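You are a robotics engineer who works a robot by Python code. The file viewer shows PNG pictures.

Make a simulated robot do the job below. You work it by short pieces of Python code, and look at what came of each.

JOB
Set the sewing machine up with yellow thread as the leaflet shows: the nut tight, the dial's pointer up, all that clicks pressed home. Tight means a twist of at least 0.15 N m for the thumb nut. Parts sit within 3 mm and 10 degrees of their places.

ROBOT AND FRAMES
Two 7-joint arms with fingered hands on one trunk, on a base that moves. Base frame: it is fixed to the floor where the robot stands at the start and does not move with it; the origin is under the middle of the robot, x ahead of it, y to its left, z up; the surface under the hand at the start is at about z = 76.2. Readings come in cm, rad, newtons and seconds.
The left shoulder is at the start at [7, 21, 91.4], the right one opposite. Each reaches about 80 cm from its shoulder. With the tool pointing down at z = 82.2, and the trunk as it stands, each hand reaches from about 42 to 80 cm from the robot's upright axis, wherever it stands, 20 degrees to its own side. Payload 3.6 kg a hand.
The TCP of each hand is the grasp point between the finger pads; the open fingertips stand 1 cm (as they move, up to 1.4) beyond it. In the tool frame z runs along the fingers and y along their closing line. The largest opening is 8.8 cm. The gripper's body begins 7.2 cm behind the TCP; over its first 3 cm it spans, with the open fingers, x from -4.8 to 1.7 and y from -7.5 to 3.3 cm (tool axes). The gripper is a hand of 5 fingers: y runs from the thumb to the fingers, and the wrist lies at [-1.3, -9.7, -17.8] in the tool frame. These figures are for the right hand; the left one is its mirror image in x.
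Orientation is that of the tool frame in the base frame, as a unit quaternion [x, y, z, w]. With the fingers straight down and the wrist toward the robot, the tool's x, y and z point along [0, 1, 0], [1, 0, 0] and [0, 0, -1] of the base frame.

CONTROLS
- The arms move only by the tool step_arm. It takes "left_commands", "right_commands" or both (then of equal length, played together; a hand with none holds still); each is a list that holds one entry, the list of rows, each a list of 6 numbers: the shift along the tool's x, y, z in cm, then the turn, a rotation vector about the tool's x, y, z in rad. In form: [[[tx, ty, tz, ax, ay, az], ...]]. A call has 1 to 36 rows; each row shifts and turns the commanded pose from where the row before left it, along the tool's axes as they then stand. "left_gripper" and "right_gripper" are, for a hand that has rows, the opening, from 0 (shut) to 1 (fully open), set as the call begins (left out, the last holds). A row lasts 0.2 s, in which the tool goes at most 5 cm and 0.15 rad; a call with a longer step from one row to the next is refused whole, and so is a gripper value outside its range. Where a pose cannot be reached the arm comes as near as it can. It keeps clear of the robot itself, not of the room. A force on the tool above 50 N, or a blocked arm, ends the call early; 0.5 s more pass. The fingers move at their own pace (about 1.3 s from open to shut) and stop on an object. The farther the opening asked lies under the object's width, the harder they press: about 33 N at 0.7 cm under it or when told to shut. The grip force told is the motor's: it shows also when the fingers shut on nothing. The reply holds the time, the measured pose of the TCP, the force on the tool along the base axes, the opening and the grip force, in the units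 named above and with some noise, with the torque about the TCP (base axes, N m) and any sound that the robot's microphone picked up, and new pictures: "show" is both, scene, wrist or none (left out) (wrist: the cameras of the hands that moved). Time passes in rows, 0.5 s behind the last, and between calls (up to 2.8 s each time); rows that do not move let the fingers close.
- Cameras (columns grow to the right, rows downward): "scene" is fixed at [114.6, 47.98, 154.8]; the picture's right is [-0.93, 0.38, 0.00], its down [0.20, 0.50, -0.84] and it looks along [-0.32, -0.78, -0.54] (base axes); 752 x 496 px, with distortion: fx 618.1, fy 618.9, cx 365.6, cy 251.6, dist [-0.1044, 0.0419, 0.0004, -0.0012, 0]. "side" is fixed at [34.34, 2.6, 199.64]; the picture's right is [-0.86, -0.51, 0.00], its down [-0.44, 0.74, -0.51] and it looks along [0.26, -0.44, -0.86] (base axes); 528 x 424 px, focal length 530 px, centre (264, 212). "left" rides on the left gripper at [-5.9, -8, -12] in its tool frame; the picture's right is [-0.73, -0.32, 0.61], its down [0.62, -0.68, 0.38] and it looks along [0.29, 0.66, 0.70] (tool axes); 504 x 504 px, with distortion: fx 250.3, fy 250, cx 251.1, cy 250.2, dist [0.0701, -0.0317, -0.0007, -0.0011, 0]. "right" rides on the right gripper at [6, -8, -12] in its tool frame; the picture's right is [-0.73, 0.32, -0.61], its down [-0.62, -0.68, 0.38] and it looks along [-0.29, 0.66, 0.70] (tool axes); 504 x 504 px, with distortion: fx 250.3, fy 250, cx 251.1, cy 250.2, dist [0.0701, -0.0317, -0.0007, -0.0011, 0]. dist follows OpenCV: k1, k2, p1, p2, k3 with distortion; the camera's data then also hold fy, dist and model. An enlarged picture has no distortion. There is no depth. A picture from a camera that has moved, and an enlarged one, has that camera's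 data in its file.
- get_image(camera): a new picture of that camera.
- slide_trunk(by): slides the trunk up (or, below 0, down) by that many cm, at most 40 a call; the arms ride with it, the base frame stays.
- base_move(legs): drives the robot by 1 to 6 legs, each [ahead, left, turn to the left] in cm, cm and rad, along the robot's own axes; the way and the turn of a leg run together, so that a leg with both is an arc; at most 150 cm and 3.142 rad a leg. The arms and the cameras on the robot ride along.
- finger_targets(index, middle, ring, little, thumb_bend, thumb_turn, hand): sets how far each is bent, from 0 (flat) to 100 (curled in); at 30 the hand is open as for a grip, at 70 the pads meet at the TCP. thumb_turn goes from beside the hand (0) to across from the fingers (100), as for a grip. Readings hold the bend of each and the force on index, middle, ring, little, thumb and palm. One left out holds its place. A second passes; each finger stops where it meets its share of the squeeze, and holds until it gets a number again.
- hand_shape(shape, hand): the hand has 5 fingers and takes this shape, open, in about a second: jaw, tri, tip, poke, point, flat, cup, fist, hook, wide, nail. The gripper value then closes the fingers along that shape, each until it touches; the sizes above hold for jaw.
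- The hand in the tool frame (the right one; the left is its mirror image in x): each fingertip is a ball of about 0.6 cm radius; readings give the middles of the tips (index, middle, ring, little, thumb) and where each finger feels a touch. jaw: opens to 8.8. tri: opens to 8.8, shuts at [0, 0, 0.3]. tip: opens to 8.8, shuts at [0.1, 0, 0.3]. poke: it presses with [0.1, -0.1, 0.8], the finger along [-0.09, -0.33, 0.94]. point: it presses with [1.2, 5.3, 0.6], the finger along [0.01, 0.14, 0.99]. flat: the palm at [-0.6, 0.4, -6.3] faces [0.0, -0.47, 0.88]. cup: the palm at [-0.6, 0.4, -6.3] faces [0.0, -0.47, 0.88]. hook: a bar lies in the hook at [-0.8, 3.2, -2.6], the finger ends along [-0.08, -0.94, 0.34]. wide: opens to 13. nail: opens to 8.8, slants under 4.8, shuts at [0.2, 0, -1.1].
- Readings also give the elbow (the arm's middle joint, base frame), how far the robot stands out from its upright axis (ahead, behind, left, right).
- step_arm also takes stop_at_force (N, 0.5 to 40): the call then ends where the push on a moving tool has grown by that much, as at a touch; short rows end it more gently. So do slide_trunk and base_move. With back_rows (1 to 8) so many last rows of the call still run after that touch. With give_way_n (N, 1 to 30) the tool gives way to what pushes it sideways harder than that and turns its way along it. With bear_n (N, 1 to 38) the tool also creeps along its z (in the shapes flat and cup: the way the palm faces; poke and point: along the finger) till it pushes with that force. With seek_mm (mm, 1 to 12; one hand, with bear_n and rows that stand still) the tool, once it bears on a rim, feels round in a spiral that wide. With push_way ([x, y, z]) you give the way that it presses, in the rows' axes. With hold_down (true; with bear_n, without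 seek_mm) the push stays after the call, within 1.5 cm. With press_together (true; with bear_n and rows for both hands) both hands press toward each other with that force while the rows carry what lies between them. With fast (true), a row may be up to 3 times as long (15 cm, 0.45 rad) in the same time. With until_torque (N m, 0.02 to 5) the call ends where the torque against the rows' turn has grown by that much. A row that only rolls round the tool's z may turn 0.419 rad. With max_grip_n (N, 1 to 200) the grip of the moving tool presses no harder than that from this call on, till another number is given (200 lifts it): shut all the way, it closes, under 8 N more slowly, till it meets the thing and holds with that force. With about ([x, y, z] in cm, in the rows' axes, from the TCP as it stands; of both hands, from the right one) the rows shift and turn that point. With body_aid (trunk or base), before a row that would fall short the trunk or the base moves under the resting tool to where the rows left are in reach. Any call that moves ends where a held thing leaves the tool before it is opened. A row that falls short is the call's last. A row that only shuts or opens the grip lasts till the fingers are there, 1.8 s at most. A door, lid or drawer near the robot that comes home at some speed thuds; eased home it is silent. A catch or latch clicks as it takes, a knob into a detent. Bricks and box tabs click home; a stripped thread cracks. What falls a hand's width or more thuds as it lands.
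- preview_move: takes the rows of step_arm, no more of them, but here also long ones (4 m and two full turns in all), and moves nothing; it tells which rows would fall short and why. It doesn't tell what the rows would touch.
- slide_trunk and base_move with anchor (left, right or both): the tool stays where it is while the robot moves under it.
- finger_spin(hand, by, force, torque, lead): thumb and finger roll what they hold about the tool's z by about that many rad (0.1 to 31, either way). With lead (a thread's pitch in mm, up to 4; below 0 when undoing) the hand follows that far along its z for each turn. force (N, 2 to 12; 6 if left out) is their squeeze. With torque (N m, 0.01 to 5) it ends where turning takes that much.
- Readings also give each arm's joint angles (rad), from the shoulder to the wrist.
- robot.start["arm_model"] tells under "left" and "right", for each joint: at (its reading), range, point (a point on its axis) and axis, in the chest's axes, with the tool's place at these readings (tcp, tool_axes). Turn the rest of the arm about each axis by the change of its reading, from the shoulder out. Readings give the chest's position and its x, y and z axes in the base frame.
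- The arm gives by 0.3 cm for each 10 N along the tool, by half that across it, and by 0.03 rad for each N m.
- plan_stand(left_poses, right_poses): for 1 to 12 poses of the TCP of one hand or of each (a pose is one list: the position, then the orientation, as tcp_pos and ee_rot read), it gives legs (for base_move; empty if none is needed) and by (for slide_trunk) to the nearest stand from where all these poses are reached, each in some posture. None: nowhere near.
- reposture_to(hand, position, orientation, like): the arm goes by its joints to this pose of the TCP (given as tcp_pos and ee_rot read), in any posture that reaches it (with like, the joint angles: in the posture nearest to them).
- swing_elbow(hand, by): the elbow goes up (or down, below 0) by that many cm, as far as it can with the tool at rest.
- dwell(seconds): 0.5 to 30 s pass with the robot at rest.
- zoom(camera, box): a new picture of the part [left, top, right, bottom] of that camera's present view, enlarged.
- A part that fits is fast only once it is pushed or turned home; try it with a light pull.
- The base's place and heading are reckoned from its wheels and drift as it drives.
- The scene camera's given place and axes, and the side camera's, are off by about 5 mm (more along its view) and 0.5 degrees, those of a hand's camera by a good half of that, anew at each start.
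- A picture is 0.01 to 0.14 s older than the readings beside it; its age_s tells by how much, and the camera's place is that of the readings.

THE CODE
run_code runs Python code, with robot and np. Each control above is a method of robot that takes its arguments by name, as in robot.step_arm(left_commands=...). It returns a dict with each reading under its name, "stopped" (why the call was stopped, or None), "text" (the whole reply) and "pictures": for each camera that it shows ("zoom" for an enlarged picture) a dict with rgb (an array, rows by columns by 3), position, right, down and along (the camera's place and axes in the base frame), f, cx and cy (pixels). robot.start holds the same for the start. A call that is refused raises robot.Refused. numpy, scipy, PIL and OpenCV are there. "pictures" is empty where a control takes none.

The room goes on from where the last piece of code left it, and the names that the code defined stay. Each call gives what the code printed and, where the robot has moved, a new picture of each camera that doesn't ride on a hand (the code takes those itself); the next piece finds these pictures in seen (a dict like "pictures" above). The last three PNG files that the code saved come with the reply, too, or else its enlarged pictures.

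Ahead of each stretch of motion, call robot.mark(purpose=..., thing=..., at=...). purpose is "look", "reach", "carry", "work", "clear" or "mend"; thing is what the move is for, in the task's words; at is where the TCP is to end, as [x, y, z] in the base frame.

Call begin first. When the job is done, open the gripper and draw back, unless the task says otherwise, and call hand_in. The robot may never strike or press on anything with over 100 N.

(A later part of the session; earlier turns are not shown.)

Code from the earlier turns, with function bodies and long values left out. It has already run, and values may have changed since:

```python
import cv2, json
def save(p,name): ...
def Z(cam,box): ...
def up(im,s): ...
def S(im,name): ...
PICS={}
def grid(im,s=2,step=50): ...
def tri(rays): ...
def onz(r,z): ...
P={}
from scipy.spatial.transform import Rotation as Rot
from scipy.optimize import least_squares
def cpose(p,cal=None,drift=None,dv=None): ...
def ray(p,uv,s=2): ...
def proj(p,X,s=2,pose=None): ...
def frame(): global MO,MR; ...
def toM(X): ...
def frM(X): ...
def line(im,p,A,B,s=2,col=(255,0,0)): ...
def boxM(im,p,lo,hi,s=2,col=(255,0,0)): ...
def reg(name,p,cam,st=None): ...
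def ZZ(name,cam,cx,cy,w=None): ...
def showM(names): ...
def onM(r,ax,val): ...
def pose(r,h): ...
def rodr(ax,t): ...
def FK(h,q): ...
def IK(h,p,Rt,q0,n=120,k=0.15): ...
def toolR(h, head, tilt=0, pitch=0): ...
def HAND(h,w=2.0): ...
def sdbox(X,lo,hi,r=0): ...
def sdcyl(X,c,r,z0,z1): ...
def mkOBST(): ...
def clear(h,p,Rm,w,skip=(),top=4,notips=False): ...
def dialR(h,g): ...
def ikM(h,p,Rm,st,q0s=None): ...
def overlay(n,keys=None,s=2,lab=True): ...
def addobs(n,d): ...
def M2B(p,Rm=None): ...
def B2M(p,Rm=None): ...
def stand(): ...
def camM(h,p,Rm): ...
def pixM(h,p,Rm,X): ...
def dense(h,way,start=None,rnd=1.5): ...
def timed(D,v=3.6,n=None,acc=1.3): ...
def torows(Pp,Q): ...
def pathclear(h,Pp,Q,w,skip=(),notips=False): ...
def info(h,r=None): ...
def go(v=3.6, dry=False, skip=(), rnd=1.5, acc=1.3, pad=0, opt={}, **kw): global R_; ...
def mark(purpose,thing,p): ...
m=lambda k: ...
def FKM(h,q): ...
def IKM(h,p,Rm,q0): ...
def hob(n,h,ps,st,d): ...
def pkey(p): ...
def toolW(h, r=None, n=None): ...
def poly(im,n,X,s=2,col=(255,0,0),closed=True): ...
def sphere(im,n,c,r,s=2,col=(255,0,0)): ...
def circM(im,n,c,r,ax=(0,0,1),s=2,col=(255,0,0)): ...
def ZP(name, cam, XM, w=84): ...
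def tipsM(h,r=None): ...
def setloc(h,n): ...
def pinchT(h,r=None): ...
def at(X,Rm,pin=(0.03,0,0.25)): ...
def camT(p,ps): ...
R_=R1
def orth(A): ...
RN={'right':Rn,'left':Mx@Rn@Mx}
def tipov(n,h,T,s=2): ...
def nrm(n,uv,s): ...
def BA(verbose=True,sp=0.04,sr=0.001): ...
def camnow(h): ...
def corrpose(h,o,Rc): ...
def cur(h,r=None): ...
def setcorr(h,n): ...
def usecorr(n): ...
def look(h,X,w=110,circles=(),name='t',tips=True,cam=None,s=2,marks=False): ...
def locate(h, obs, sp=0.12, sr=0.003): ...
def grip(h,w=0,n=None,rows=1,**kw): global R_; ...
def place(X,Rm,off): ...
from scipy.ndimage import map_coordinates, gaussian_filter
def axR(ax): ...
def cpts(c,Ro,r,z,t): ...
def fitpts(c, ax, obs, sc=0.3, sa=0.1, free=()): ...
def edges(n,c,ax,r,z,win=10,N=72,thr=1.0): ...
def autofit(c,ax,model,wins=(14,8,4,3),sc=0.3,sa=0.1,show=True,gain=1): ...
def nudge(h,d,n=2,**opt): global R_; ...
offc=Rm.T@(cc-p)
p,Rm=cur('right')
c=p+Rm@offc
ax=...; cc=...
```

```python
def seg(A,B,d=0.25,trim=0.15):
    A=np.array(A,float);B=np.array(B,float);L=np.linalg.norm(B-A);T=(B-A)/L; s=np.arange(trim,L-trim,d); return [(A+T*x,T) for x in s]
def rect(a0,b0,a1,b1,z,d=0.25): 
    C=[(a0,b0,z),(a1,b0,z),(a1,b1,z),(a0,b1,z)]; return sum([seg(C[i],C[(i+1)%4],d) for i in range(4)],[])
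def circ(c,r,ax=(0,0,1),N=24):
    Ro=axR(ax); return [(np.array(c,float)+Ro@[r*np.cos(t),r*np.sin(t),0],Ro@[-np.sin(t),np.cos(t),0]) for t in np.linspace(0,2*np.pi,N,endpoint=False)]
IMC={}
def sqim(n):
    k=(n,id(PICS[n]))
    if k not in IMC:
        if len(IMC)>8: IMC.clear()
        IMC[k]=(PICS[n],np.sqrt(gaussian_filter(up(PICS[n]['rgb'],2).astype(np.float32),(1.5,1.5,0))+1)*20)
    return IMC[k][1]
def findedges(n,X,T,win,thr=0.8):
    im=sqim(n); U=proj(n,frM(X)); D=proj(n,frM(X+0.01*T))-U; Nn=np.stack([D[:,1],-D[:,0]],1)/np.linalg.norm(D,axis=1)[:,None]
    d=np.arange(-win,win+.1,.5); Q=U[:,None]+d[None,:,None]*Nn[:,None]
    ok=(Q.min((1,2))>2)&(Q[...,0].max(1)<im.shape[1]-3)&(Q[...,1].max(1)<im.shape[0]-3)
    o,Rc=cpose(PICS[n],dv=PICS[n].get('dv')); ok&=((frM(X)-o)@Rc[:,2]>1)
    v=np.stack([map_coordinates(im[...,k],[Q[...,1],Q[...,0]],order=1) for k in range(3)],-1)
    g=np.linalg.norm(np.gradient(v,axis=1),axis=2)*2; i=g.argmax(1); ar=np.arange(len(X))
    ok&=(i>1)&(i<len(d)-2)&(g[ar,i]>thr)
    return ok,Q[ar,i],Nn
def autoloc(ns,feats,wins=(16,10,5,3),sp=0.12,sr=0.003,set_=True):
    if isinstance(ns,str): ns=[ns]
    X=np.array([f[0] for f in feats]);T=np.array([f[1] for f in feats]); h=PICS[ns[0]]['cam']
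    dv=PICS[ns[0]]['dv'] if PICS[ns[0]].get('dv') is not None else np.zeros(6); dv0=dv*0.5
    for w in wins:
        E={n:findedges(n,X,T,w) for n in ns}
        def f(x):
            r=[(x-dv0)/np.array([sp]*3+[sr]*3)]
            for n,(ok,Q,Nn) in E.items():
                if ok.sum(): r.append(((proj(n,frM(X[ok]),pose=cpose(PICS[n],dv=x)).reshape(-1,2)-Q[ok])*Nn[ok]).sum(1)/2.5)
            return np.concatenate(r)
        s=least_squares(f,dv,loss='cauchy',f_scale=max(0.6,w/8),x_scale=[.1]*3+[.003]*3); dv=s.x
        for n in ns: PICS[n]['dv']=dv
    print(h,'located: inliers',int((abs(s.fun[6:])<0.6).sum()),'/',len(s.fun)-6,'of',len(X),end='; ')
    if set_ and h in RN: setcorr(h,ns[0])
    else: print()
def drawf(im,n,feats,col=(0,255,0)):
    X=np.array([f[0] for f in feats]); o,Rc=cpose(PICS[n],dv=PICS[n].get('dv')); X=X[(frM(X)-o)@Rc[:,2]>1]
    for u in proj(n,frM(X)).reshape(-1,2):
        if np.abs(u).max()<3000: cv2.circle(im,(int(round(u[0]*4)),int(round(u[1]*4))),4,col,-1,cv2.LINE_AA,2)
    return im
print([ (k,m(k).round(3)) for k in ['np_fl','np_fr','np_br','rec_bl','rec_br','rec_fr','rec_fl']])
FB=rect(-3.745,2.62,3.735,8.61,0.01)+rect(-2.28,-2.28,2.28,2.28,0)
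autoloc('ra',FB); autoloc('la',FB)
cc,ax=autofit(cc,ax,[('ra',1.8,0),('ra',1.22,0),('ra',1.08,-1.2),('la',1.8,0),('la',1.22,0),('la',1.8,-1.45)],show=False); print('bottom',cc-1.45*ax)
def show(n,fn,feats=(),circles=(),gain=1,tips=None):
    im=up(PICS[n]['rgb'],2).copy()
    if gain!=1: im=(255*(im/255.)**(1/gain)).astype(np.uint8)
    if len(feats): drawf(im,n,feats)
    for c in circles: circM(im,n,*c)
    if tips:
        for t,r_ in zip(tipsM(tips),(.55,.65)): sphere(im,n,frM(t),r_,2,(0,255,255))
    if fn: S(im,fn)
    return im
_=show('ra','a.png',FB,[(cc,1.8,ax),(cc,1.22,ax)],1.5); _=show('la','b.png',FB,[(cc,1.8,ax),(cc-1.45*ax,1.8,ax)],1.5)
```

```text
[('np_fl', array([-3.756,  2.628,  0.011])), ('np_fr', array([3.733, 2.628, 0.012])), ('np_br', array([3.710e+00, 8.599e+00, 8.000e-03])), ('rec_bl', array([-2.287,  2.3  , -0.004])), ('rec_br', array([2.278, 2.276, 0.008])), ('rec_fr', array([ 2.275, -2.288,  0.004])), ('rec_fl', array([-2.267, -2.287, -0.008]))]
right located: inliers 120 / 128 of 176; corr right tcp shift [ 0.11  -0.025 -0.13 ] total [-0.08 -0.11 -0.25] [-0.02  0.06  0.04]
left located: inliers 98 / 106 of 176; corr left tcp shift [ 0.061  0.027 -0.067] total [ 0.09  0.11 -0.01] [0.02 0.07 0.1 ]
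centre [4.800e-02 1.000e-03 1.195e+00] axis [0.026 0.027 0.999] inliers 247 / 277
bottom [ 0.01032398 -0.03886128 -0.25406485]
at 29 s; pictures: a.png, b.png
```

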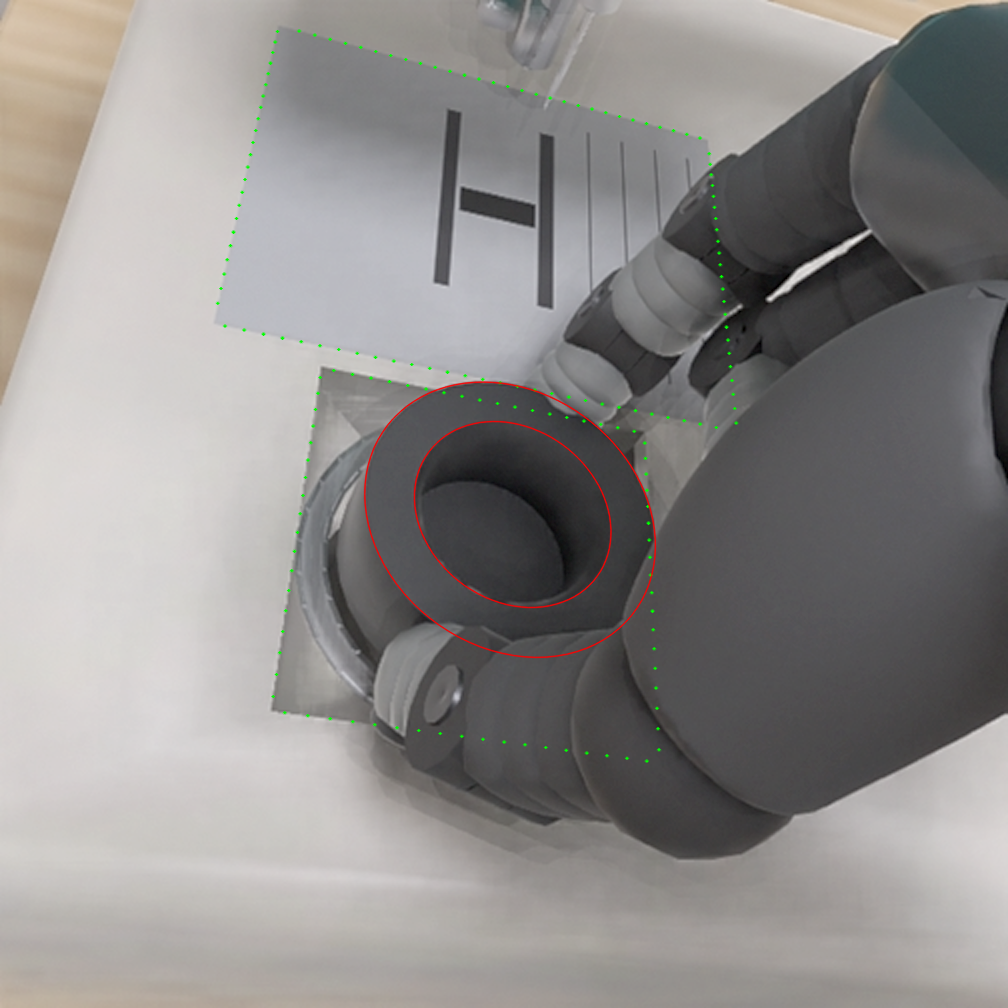

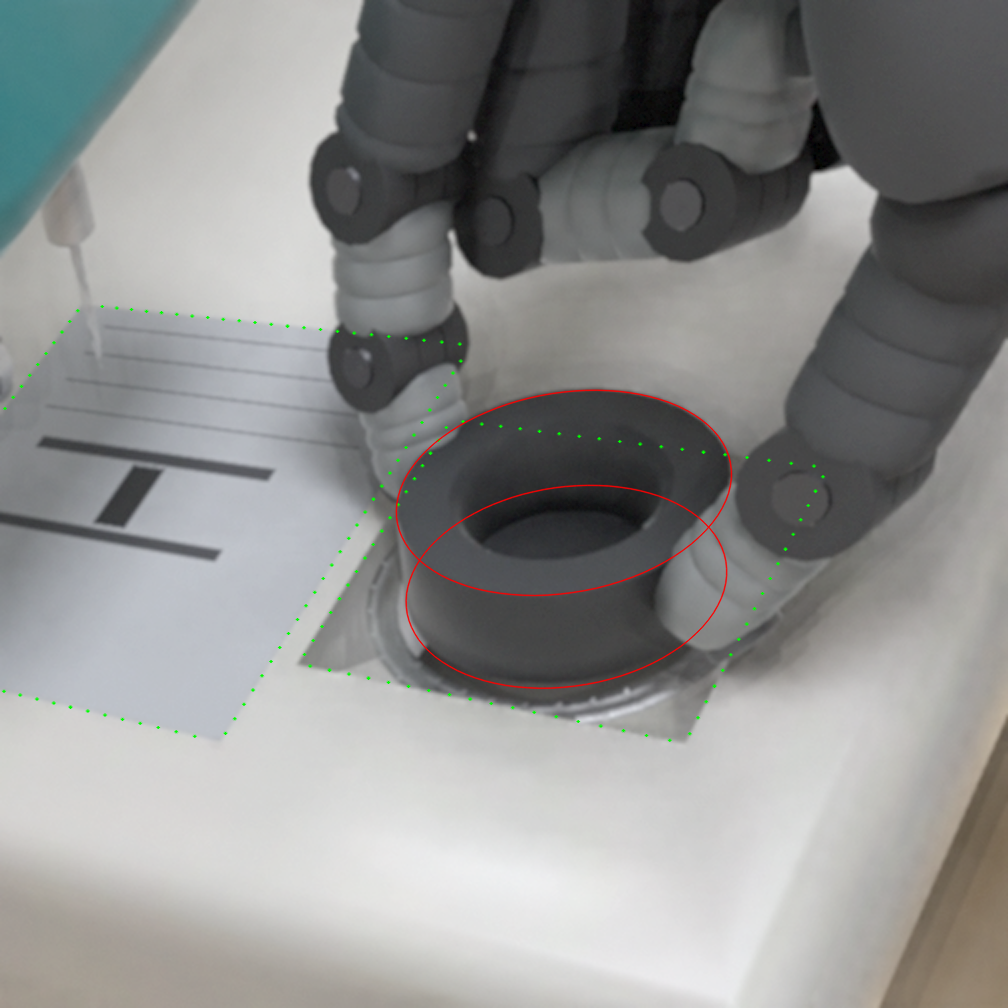

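```python
p,Rm=cur('right'); offc=Rm.T@(cc-p)
mark('work','bobbin case',[0,0,0.7])
nudge('right',[0,0.02,-0.5],n=4,stop_at_force=3)
p,Rm=cur('right'); c=p+Rm@offc
look('right',c,200,name='ra'); look('right',[0,0,1],130,name='la',cam='left'); autoloc('ra',FB); autoloc('la',FB)
p,Rm=cur('right'); c=p+Rm@offc; print(c)
cc,ax=autofit(c,ax,[('ra',1.8,0),('ra',1.22,0),('ra',1.08,-1.2),('la',1.8,0),('la',1.22,0)],show=False); print('bottom',cc-1.45*ax)
_=show('la','b.png',FB,[(cc,1.8,ax),(cc-1.45*ax,1.8,ax)],1.5)
```

```text
right M [ 0.24 -0.12  0.91] F [-1.7  3.2  1.3] w 3.02 grip 11.8 ff [12.2, 0.0, 0.1, 0.0, 15.4, 0.0] q [ 1.04 -0.16 -1.64  1.09  0.33 -1.18  1.99]
   tips [-0.02, 2.16, 0.26] [0.1, -1.96, 0.22] stopped stopped in row 4 (right hand): the force on the tool changed by as much as was asked; the commanded pose now lies on the row's line, as far along as the tool got {'right_touch': [[0.01, 1.86, 0.31], None, None, None, [0.08, -1.82, 0.23]], "right joints allow a turn about the tool's z of": [0.349, -2.094], 'stopped in row 4 (right hand)': "the force on the tool changed by as much as was asked; the commanded pose now lies on the row's line, as far along as the tool got"}
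right located: inliers 125 / 130 of 176; corr right tcp shift [ 0.001 -0.013  0.015] total [-0.08 -0.12 -0.23] [-0.05  0.04  0.02]
left located: inliers 90 / 97 of 176; corr left tcp shift [ 0.002  0.    -0.003] total [ 0.09  0.11 -0.01] [-0.    0.08  0.1 ]
[0.06137581 0.01546082 1.17423342]
centre [0.137 0.053 1.134] axis [0.018 0.03  0.999] inliers 239 / 265
bottom [ 0.11125545  0.0094329  -0.31503463]
at 30 s; pictures: scene, side, b.png
```

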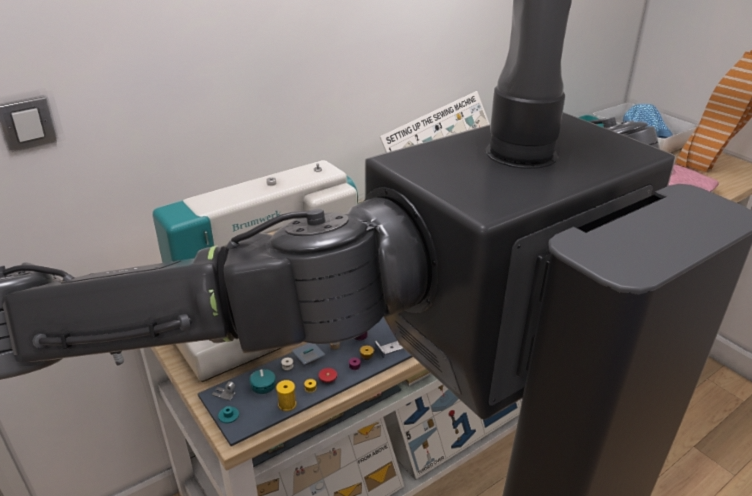

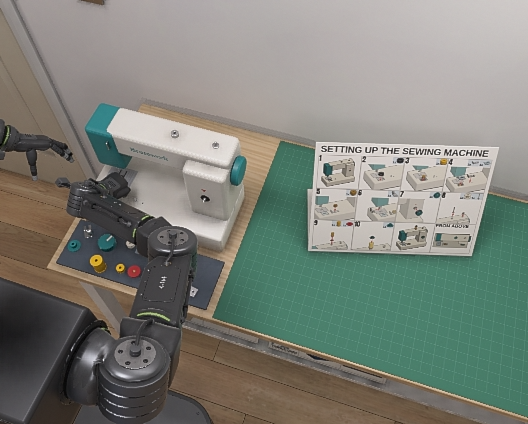

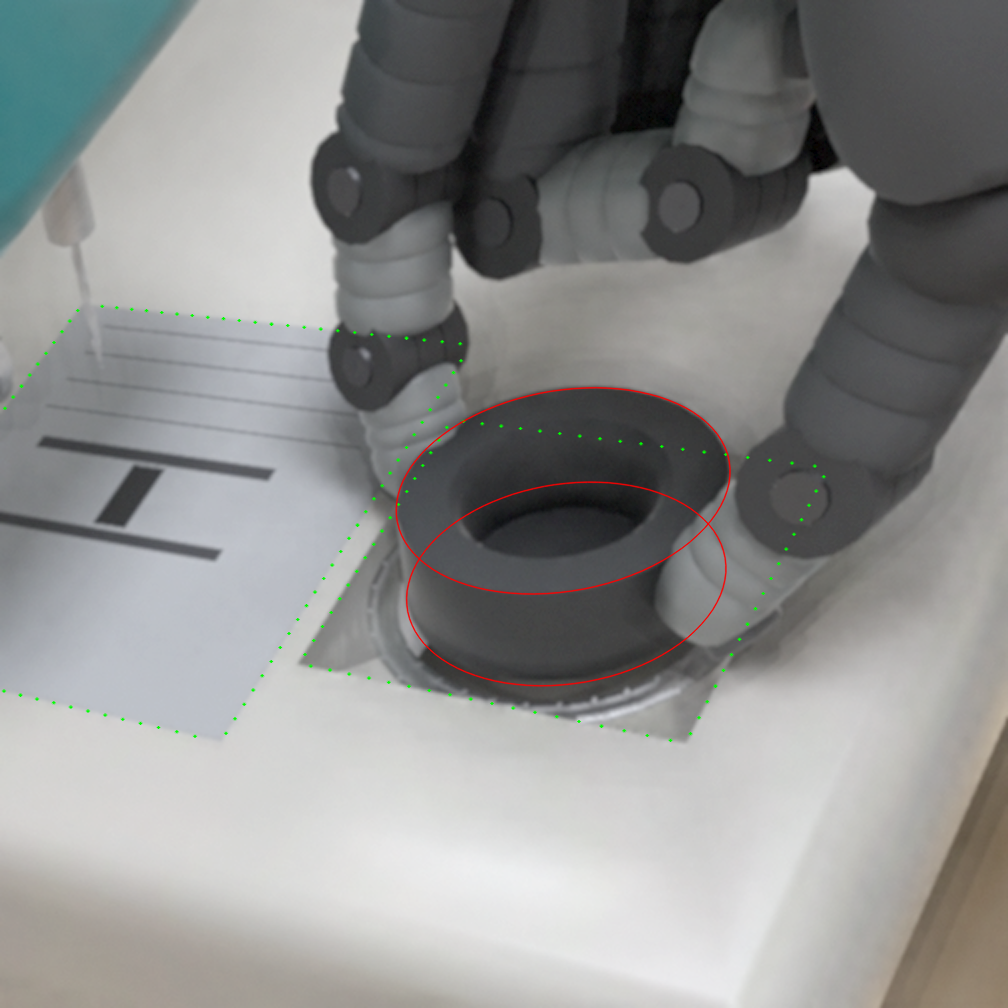

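```python
nudge('right',[-0.08,0,0.06],n=1)
look('right',cc,200,name='ra'); look('right',[0,0,1],130,name='la',cam='left'); autoloc('ra',FB); autoloc('la',FB)
cc,ax=autofit(cc,ax,[('ra',1.8,0),('ra',1.22,0),('ra',1.08,-1.2),('la',1.8,0),('la',1.22,0)],show=False); bt=cc-1.45*ax; print('bottom',bt)
if np.hypot(*bt[:2])<0.09:
    grip('right',4.4)
    look('right',cc,200,name='ra'); look('right',[0,0,1],130,name='la',cam='left'); autoloc('ra',FB); autoloc('la',FB)
    _=show('ra','a.png',(),[([0,0,-.42],1.8),([0,0,-.42],1.22)],1.5); _=show('la','b.png',(),[([0,0,-.42],1.8),([0,0,-.42],1.22)],1.5)
```

```text
right M [ 0.23 -0.15  0.94] F [-0.8  2.8  1.9] w 3.02 grip 11.4 ff [12.4, 0.1, 0.0, 0.0, 15.8, 0.1] q [ 1.04 -0.16 -1.64  1.09  0.33 -1.18  1.99]
   tips [-0.02, 2.16, 0.26] [0.1, -1.96, 0.22] stopped None {'right_touch': [[-0.01, 1.91, 0.28], None, None, None, [-0.01, -1.82, 0.31]], "right joints allow a turn about the tool's z of": [0.349, -2.094]}
right located: inliers 126 / 131 of 176; corr right tcp shift [ 0.015  0.014 -0.007] total [-0.06 -0.11 -0.24] [-0.01  0.04  0.01]
left located: inliers 91 / 99 of 176; corr left tcp shift [ 0.008  0.001 -0.003] total [ 0.1   0.11 -0.02] [-0.01  0.06  0.1 ]
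centre [0.153 0.05  1.139] axis [0.014 0.03  0.999] inliers 244 / 277
bottom [ 0.13281935  0.00577162 -0.31055682]
at 31 s; pictures: scene, side, 135_zoom.png, 137_zoom.png
```

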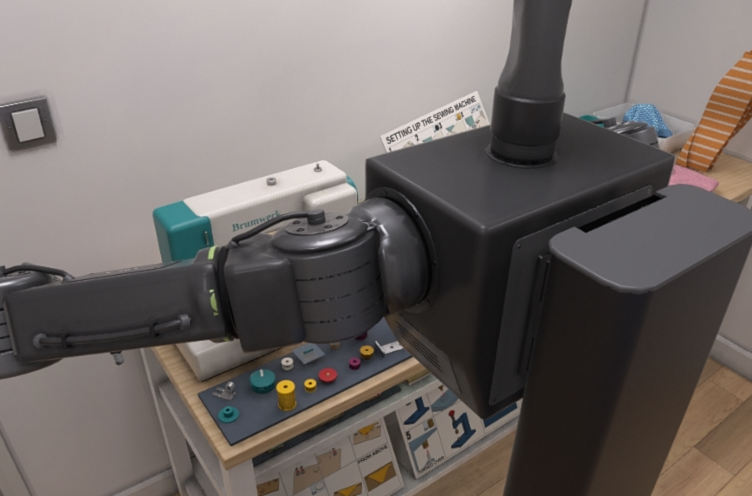

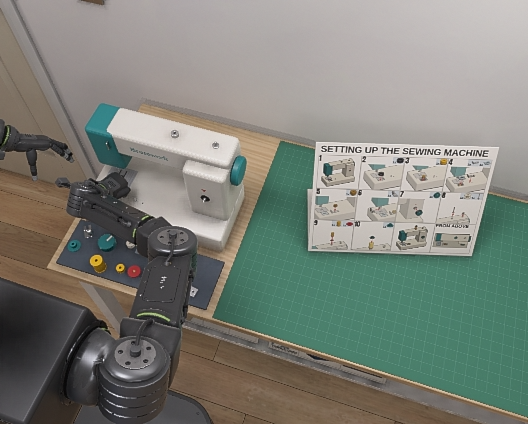

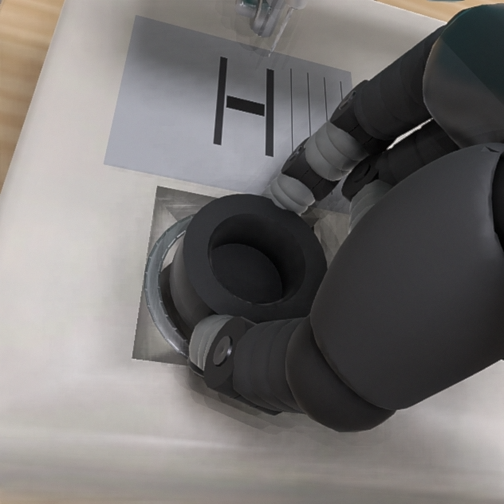

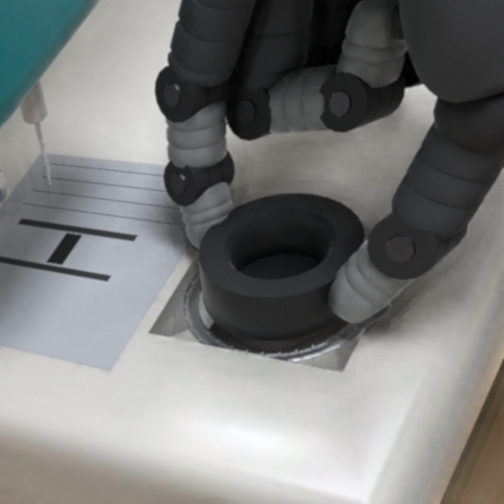

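```python
nudge('right',[-0.10,0,0.12],n=1)
look('right',cc,200,name='ra'); look('right',[0,0,1],130,name='la',cam='left'); autoloc('ra',FB); autoloc('la',FB)
cc,ax=autofit(cc,ax,[('ra',1.8,0),('ra',1.22,0),('ra',1.08,-1.2),('la',1.8,0),('la',1.22,0)],show=False); bt=cc-1.45*ax; print('bottom',bt)
if np.hypot(*bt[:2])<0.1:
    grip('right',4.4)
    look('right',cc,200,name='ra'); look('right',[0,0,1],130,name='la',cam='left'); autoloc('ra',FB); autoloc('la',FB)
    _=show('ra','a.png',(),[([0,0,-.42],1.8),([0,0,-.42],1.22)],1.5); _=show('la','b.png',(),[([0,0,-.42],1.8),([0,0,-.42],1.22)],1.5)
```

```text
right M [ 0.26 -0.14  1.03] F [0.1 2.5 0.5] w 3.0 grip 11.9 ff [12.2, 0.0, 0.0, 0.0, 14.1, 0.0] q [ 1.04 -0.17 -1.64  1.09  0.33 -1.18  1.99]
   tips [-0.02, 2.16, 0.26] [-0.08, -2.03, 0.21] stopped None {'right_touch': [[-0.1, 1.86, 0.3], None, None, None, [-0.18, -1.71, 0.32]], "right joints allow a turn about the tool's z of": [0.349, -2.094]}
right located: inliers 116 / 125 of 176; corr right tcp shift [-0.136 -0.021  0.082] total [-0.2  -0.13 -0.15] [-0.04  0.01 -0.05]
left located: inliers 86 / 97 of 176; corr left tcp shift [-0.001 -0.002 -0.005] total [ 0.1   0.11 -0.02] [0.01 0.08 0.13]
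centre [0.11  0.014 1.233] axis [-0.01   0.022  1.   ] inliers 240 / 271
bottom [ 0.12477403 -0.01745686 -0.21607682]
at 31 s; pictures: scene, side, 141_zoom.png, 143_zoom.png
```

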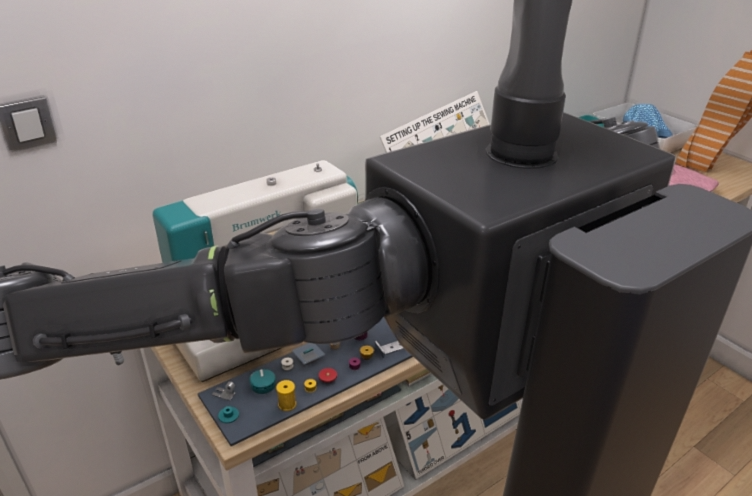

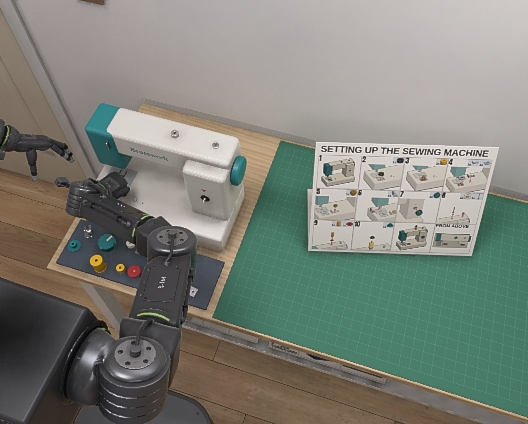

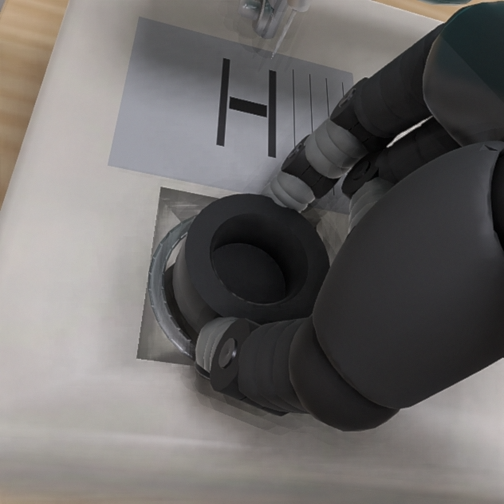

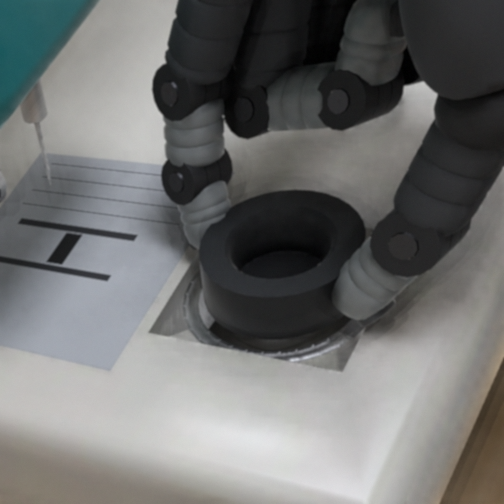

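```python
nudge('right',[0,0,0.15],n=1)
look('right',cc,200,name='ra'); look('right',[0,0,1],130,name='la',cam='left'); autoloc('ra',FB); autoloc('la',FB)
cc,ax=autofit(cc+[0,0,.1],ax,[('ra',1.8,0),('ra',1.22,0),('ra',1.08,-1.2),('la',1.8,0),('la',1.22,0)],show=False); bt=cc-1.45*ax; print('bottom',bt)
if np.hypot(*bt[:2])<0.11:
    grip('right',4.4)
    look('right',cc,200,name='ra'); look('right',[0,0,1],130,name='la',cam='left'); autoloc('ra',FB); autoloc('la',FB)
    _=show('ra','a.png',(),[([0,0,-.42],1.8),([0,0,-.42],1.22)],1.5); _=show('la','b.png',(),[([0,0,-.42],1.8),([0,0,-.42],1.22)],1.5)
```

```text
right M [-0.09 -0.24  1.33] F [ 0.1 -0.2  0.5] w 2.99 grip 12.2 ff [10.9, 0.0, 0.0, 0.0, 10.9, 0.0] q [ 1.04 -0.17 -1.64  1.09  0.33 -1.18  1.99]
   tips [0.02, 2.1, 0.25] [-0.26, -2.16, 0.1] stopped None {'right_touch': [[-0.09, 1.8, 0.42], None, None, None, [-0.12, -1.65, 0.17]], "right joints allow a turn about the tool's z of": [0.349, -2.094]}
right located: inliers 120 / 126 of 176; corr right tcp shift [ 0.15   0.07  -0.129] total [-0.05 -0.06 -0.28] [ 0.23  0.08 -0.01]
left located: inliers 92 / 103 of 176; corr left tcp shift [ 0.004 -0.007  0.022] total [0.1 0.1 0. ] [0.   0.1  0.11]
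centre [ 0.056 -0.124  1.382] axis [-0.024  0.006  1.   ] inliers 230 / 259
bottom [ 0.09042666 -0.13199165 -0.06783333]
at 32 s; pictures: scene, side, 147_zoom.png, 149_zoom.png
```

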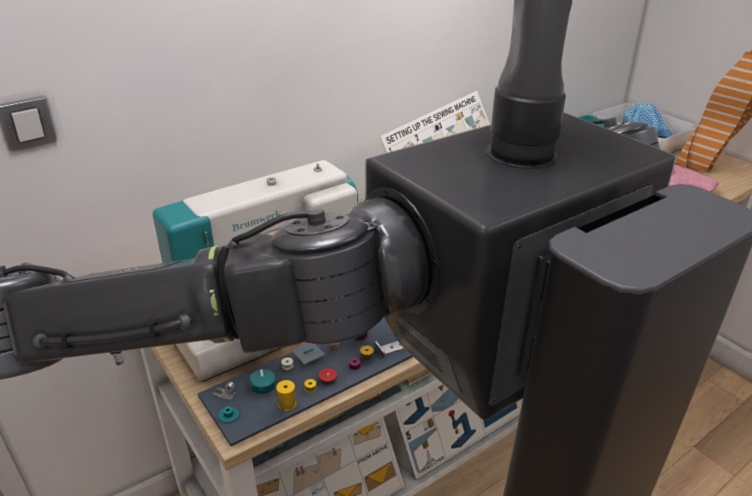

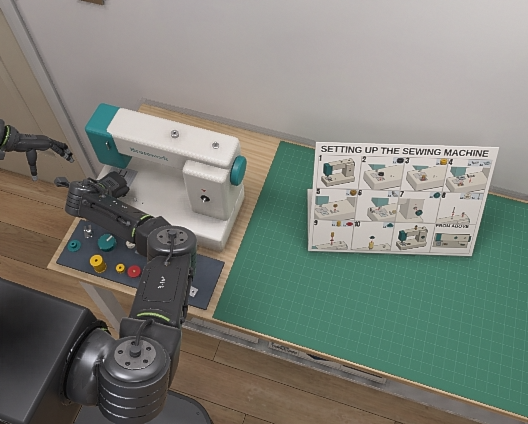

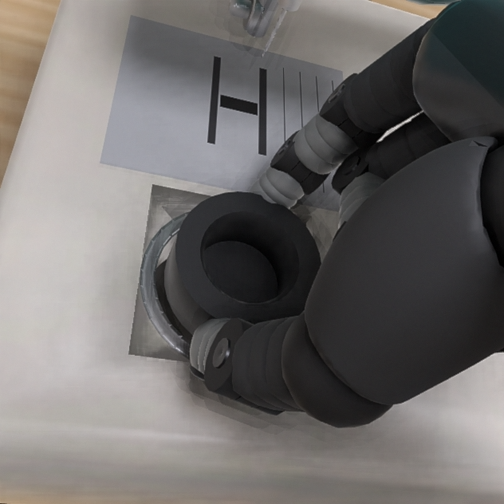

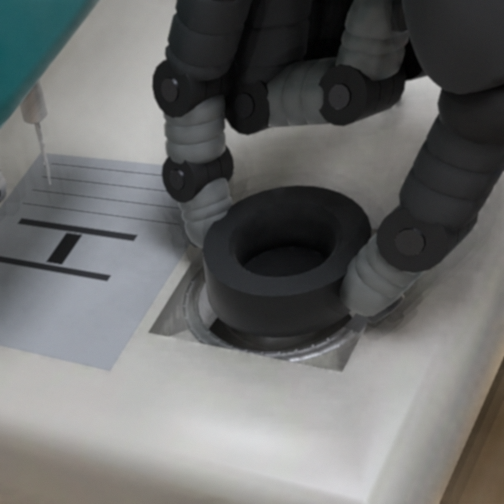

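```python
nudge('right',[-0.08,0.13,-0.03],n=1)
look('right',cc,200,name='ra'); look('right',[0,0,1],130,name='la',cam='left'); autoloc('ra',FB); autoloc('la',FB)
cc,ax=autofit(cc+[-.08,0.13,0],ax,[('ra',1.8,0),('ra',1.22,0),('ra',1.08,-1.2),('la',1.8,0),('la',1.22,0)],show=False); bt=cc-1.45*ax; print('bottom',bt)
if np.hypot(*bt[:2])<0.12:
    grip('right',4.4)
    look('right',cc,200,name='ra'); look('right',[0,0,1],130,name='la',cam='left'); autoloc('ra',FB); autoloc('la',FB)
    _=show('ra','a.png',(),[([0,0,-.42],1.8),([0,0,-.42],1.22)],1.5); _=show('la','b.png',(),[([0,0,-.42],1.8),([0,0,-.42],1.22)],1.5)
```

```text
right M [ 0.02 -0.11  1.21] F [0.  0.1 0.2] w 2.99 grip 12.0 ff [11.0, 0.0, 0.0, 0.0, 11.0, 0.1] q [ 1.04 -0.17 -1.64  1.09  0.33 -1.18  1.98]
   tips [0.02, 2.1, 0.25] [-0.21, -2.07, 0.27] stopped None {'right_touch': [[0.07, 1.79, 0.27], None, None, None, [-0.08, -1.68, 0.28]], "right joints allow a turn about the tool's z of": [0.349, -2.094]}
right located: inliers 117 / 123 of 176; corr right tcp shift [-0.006 -0.007  0.019] total [-0.05 -0.06 -0.26] [ 0.18  0.09 -0.01]
left located: inliers 89 / 101 of 176; corr left tcp shift [ 0.005  0.014 -0.024] total [ 0.11  0.12 -0.02] [0.04 0.09 0.07]
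centre [-0.035 -0.055  1.401] axis [-0.011  0.006  1.   ] inliers 240 / 270
bottom [-0.01939286 -0.06423219 -0.04850625]
right M [ 0.03 -0.07  1.03] F [ 0.4 -0.3 -0.3] w 4.38 grip 0.1 ff [0.0, 0.1, 0.1, 0.0, 0.0, 0.0] q [ 1.04 -0.17 -1.64  1.09  0.33 -1.18  1.98]
   tips [0.0, 2.8, 0.32] [0.07, -2.88, 0.26] stopped None {'left_mean force': [-0.07, 0.02, -0.02], 'right_mean force': [0.01, -0.02, 0.01], "right joints allow a turn about the tool's z of": [0.349, -2.094]}
right located: inliers 132 / 139 of 176; corr right tcp shift [ 0.003 -0.004  0.192] total [-0.05 -0.07 -0.07] [ 0.25  0.08 -0.  ]
left located: inliers 115 / 124 of 176; corr left tcp shift [-0.015 -0.007  0.026] total [0.09 0.11 0.  ] [0.02 0.11 0.06]
at 34 s; pictures: scene, side, a.png, b.png
```

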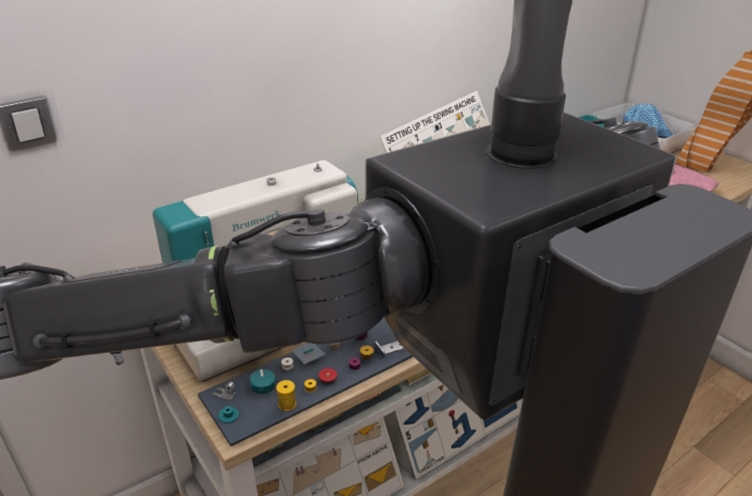

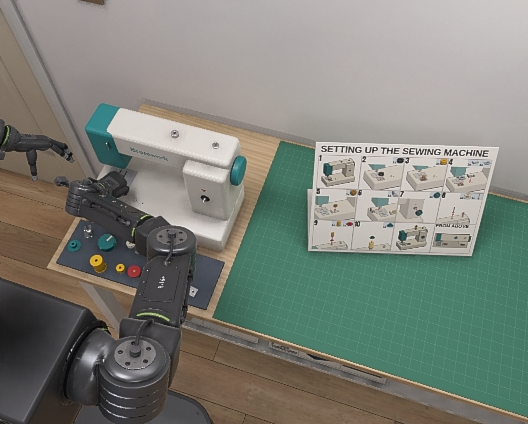

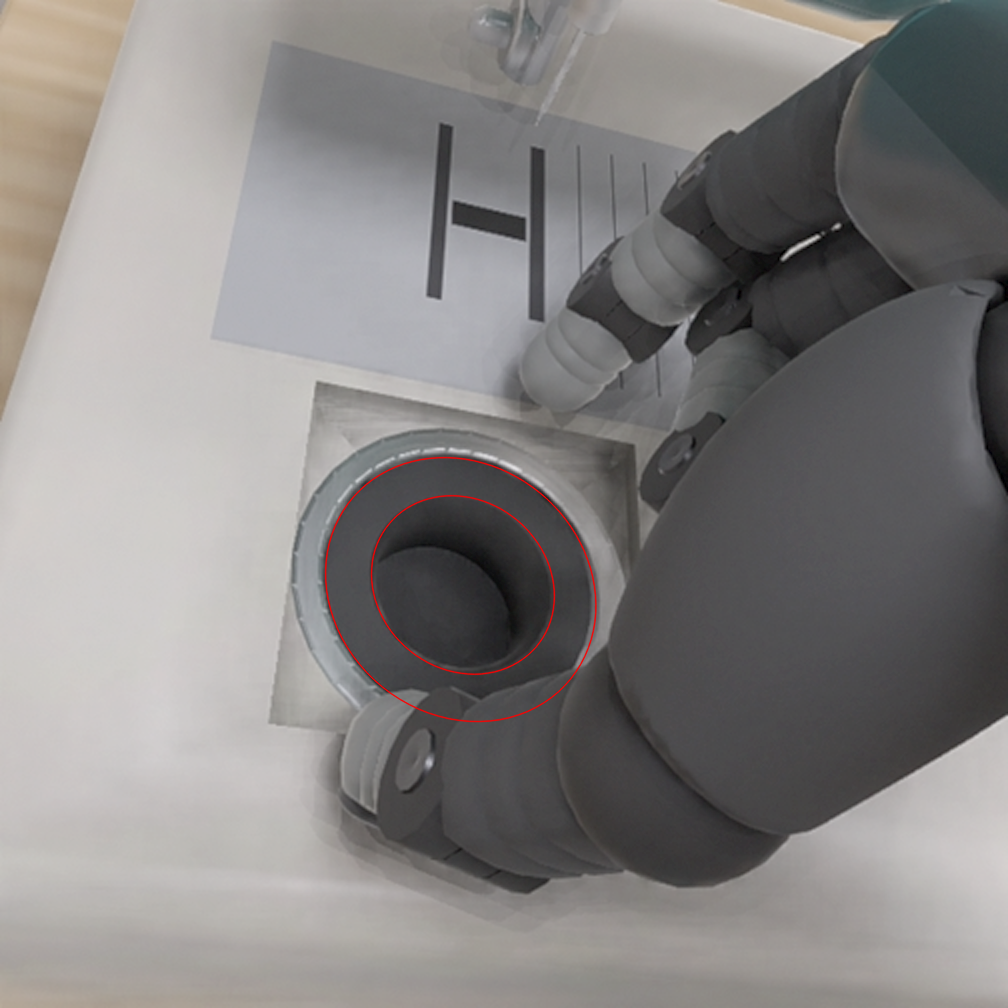

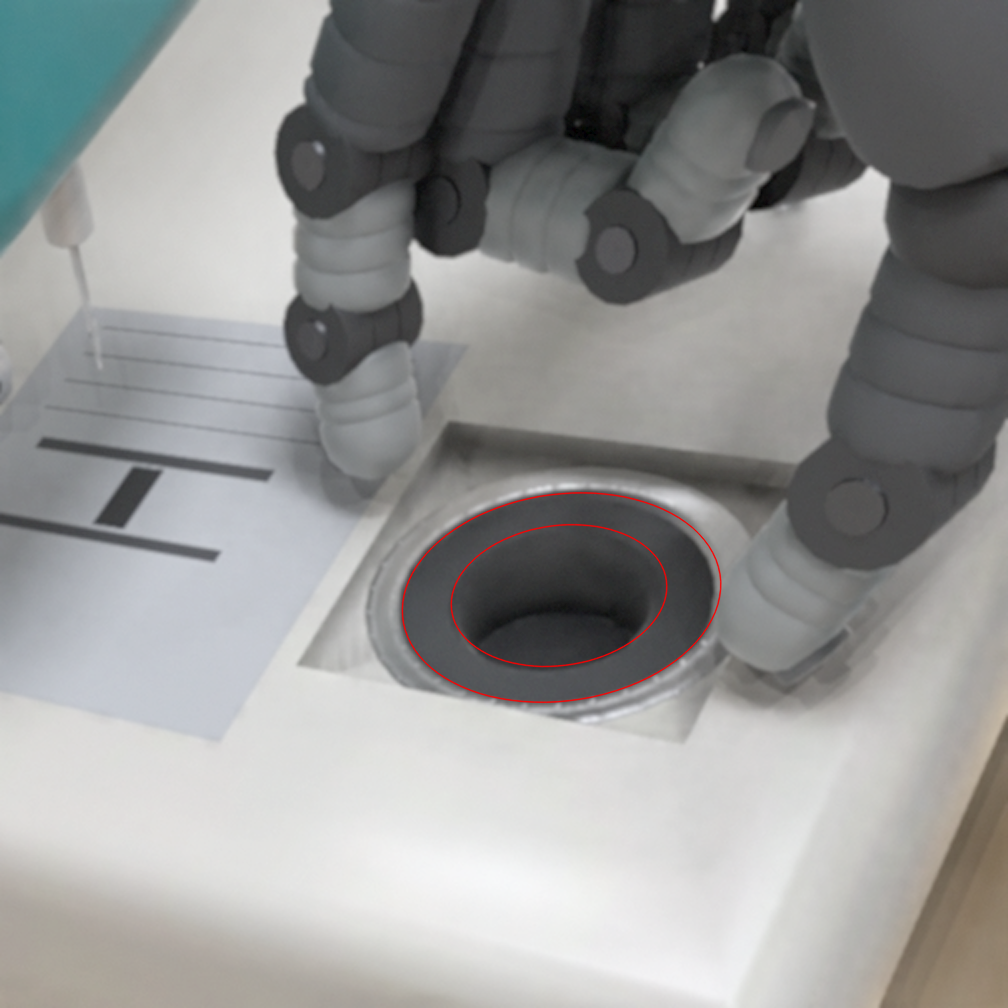

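```python
cc,ax=autofit([0,0,-.42],[0,0,1],[('ra',1.8,0),('ra',1.22,0),('ra',1.08,-1.2),('la',1.22,0),('la',1.08,-1.2)],wins=(6,4,3),show=False)
cfl,axf=autofit([0,0,-1.87],[0,0,1],[('l4',1.85,0),('sd3',1.85,0),('sc3',1.85,0)],wins=(8,5,3),sa=0.01,show=True)
pb_=m('ybob'); print(pb_)
```

```text
centre [-0.033  0.023 -0.469] axis [0.004 0.023 1.   ] inliers 169 / 204
centre [-0.033  0.029 -1.973] axis [-0.002  0.029  1.   ] inliers 82 / 91
[  9.34267256 -16.79928199  -5.01220672]
at 34 s; pictures: a.png, b.png, c.png
```

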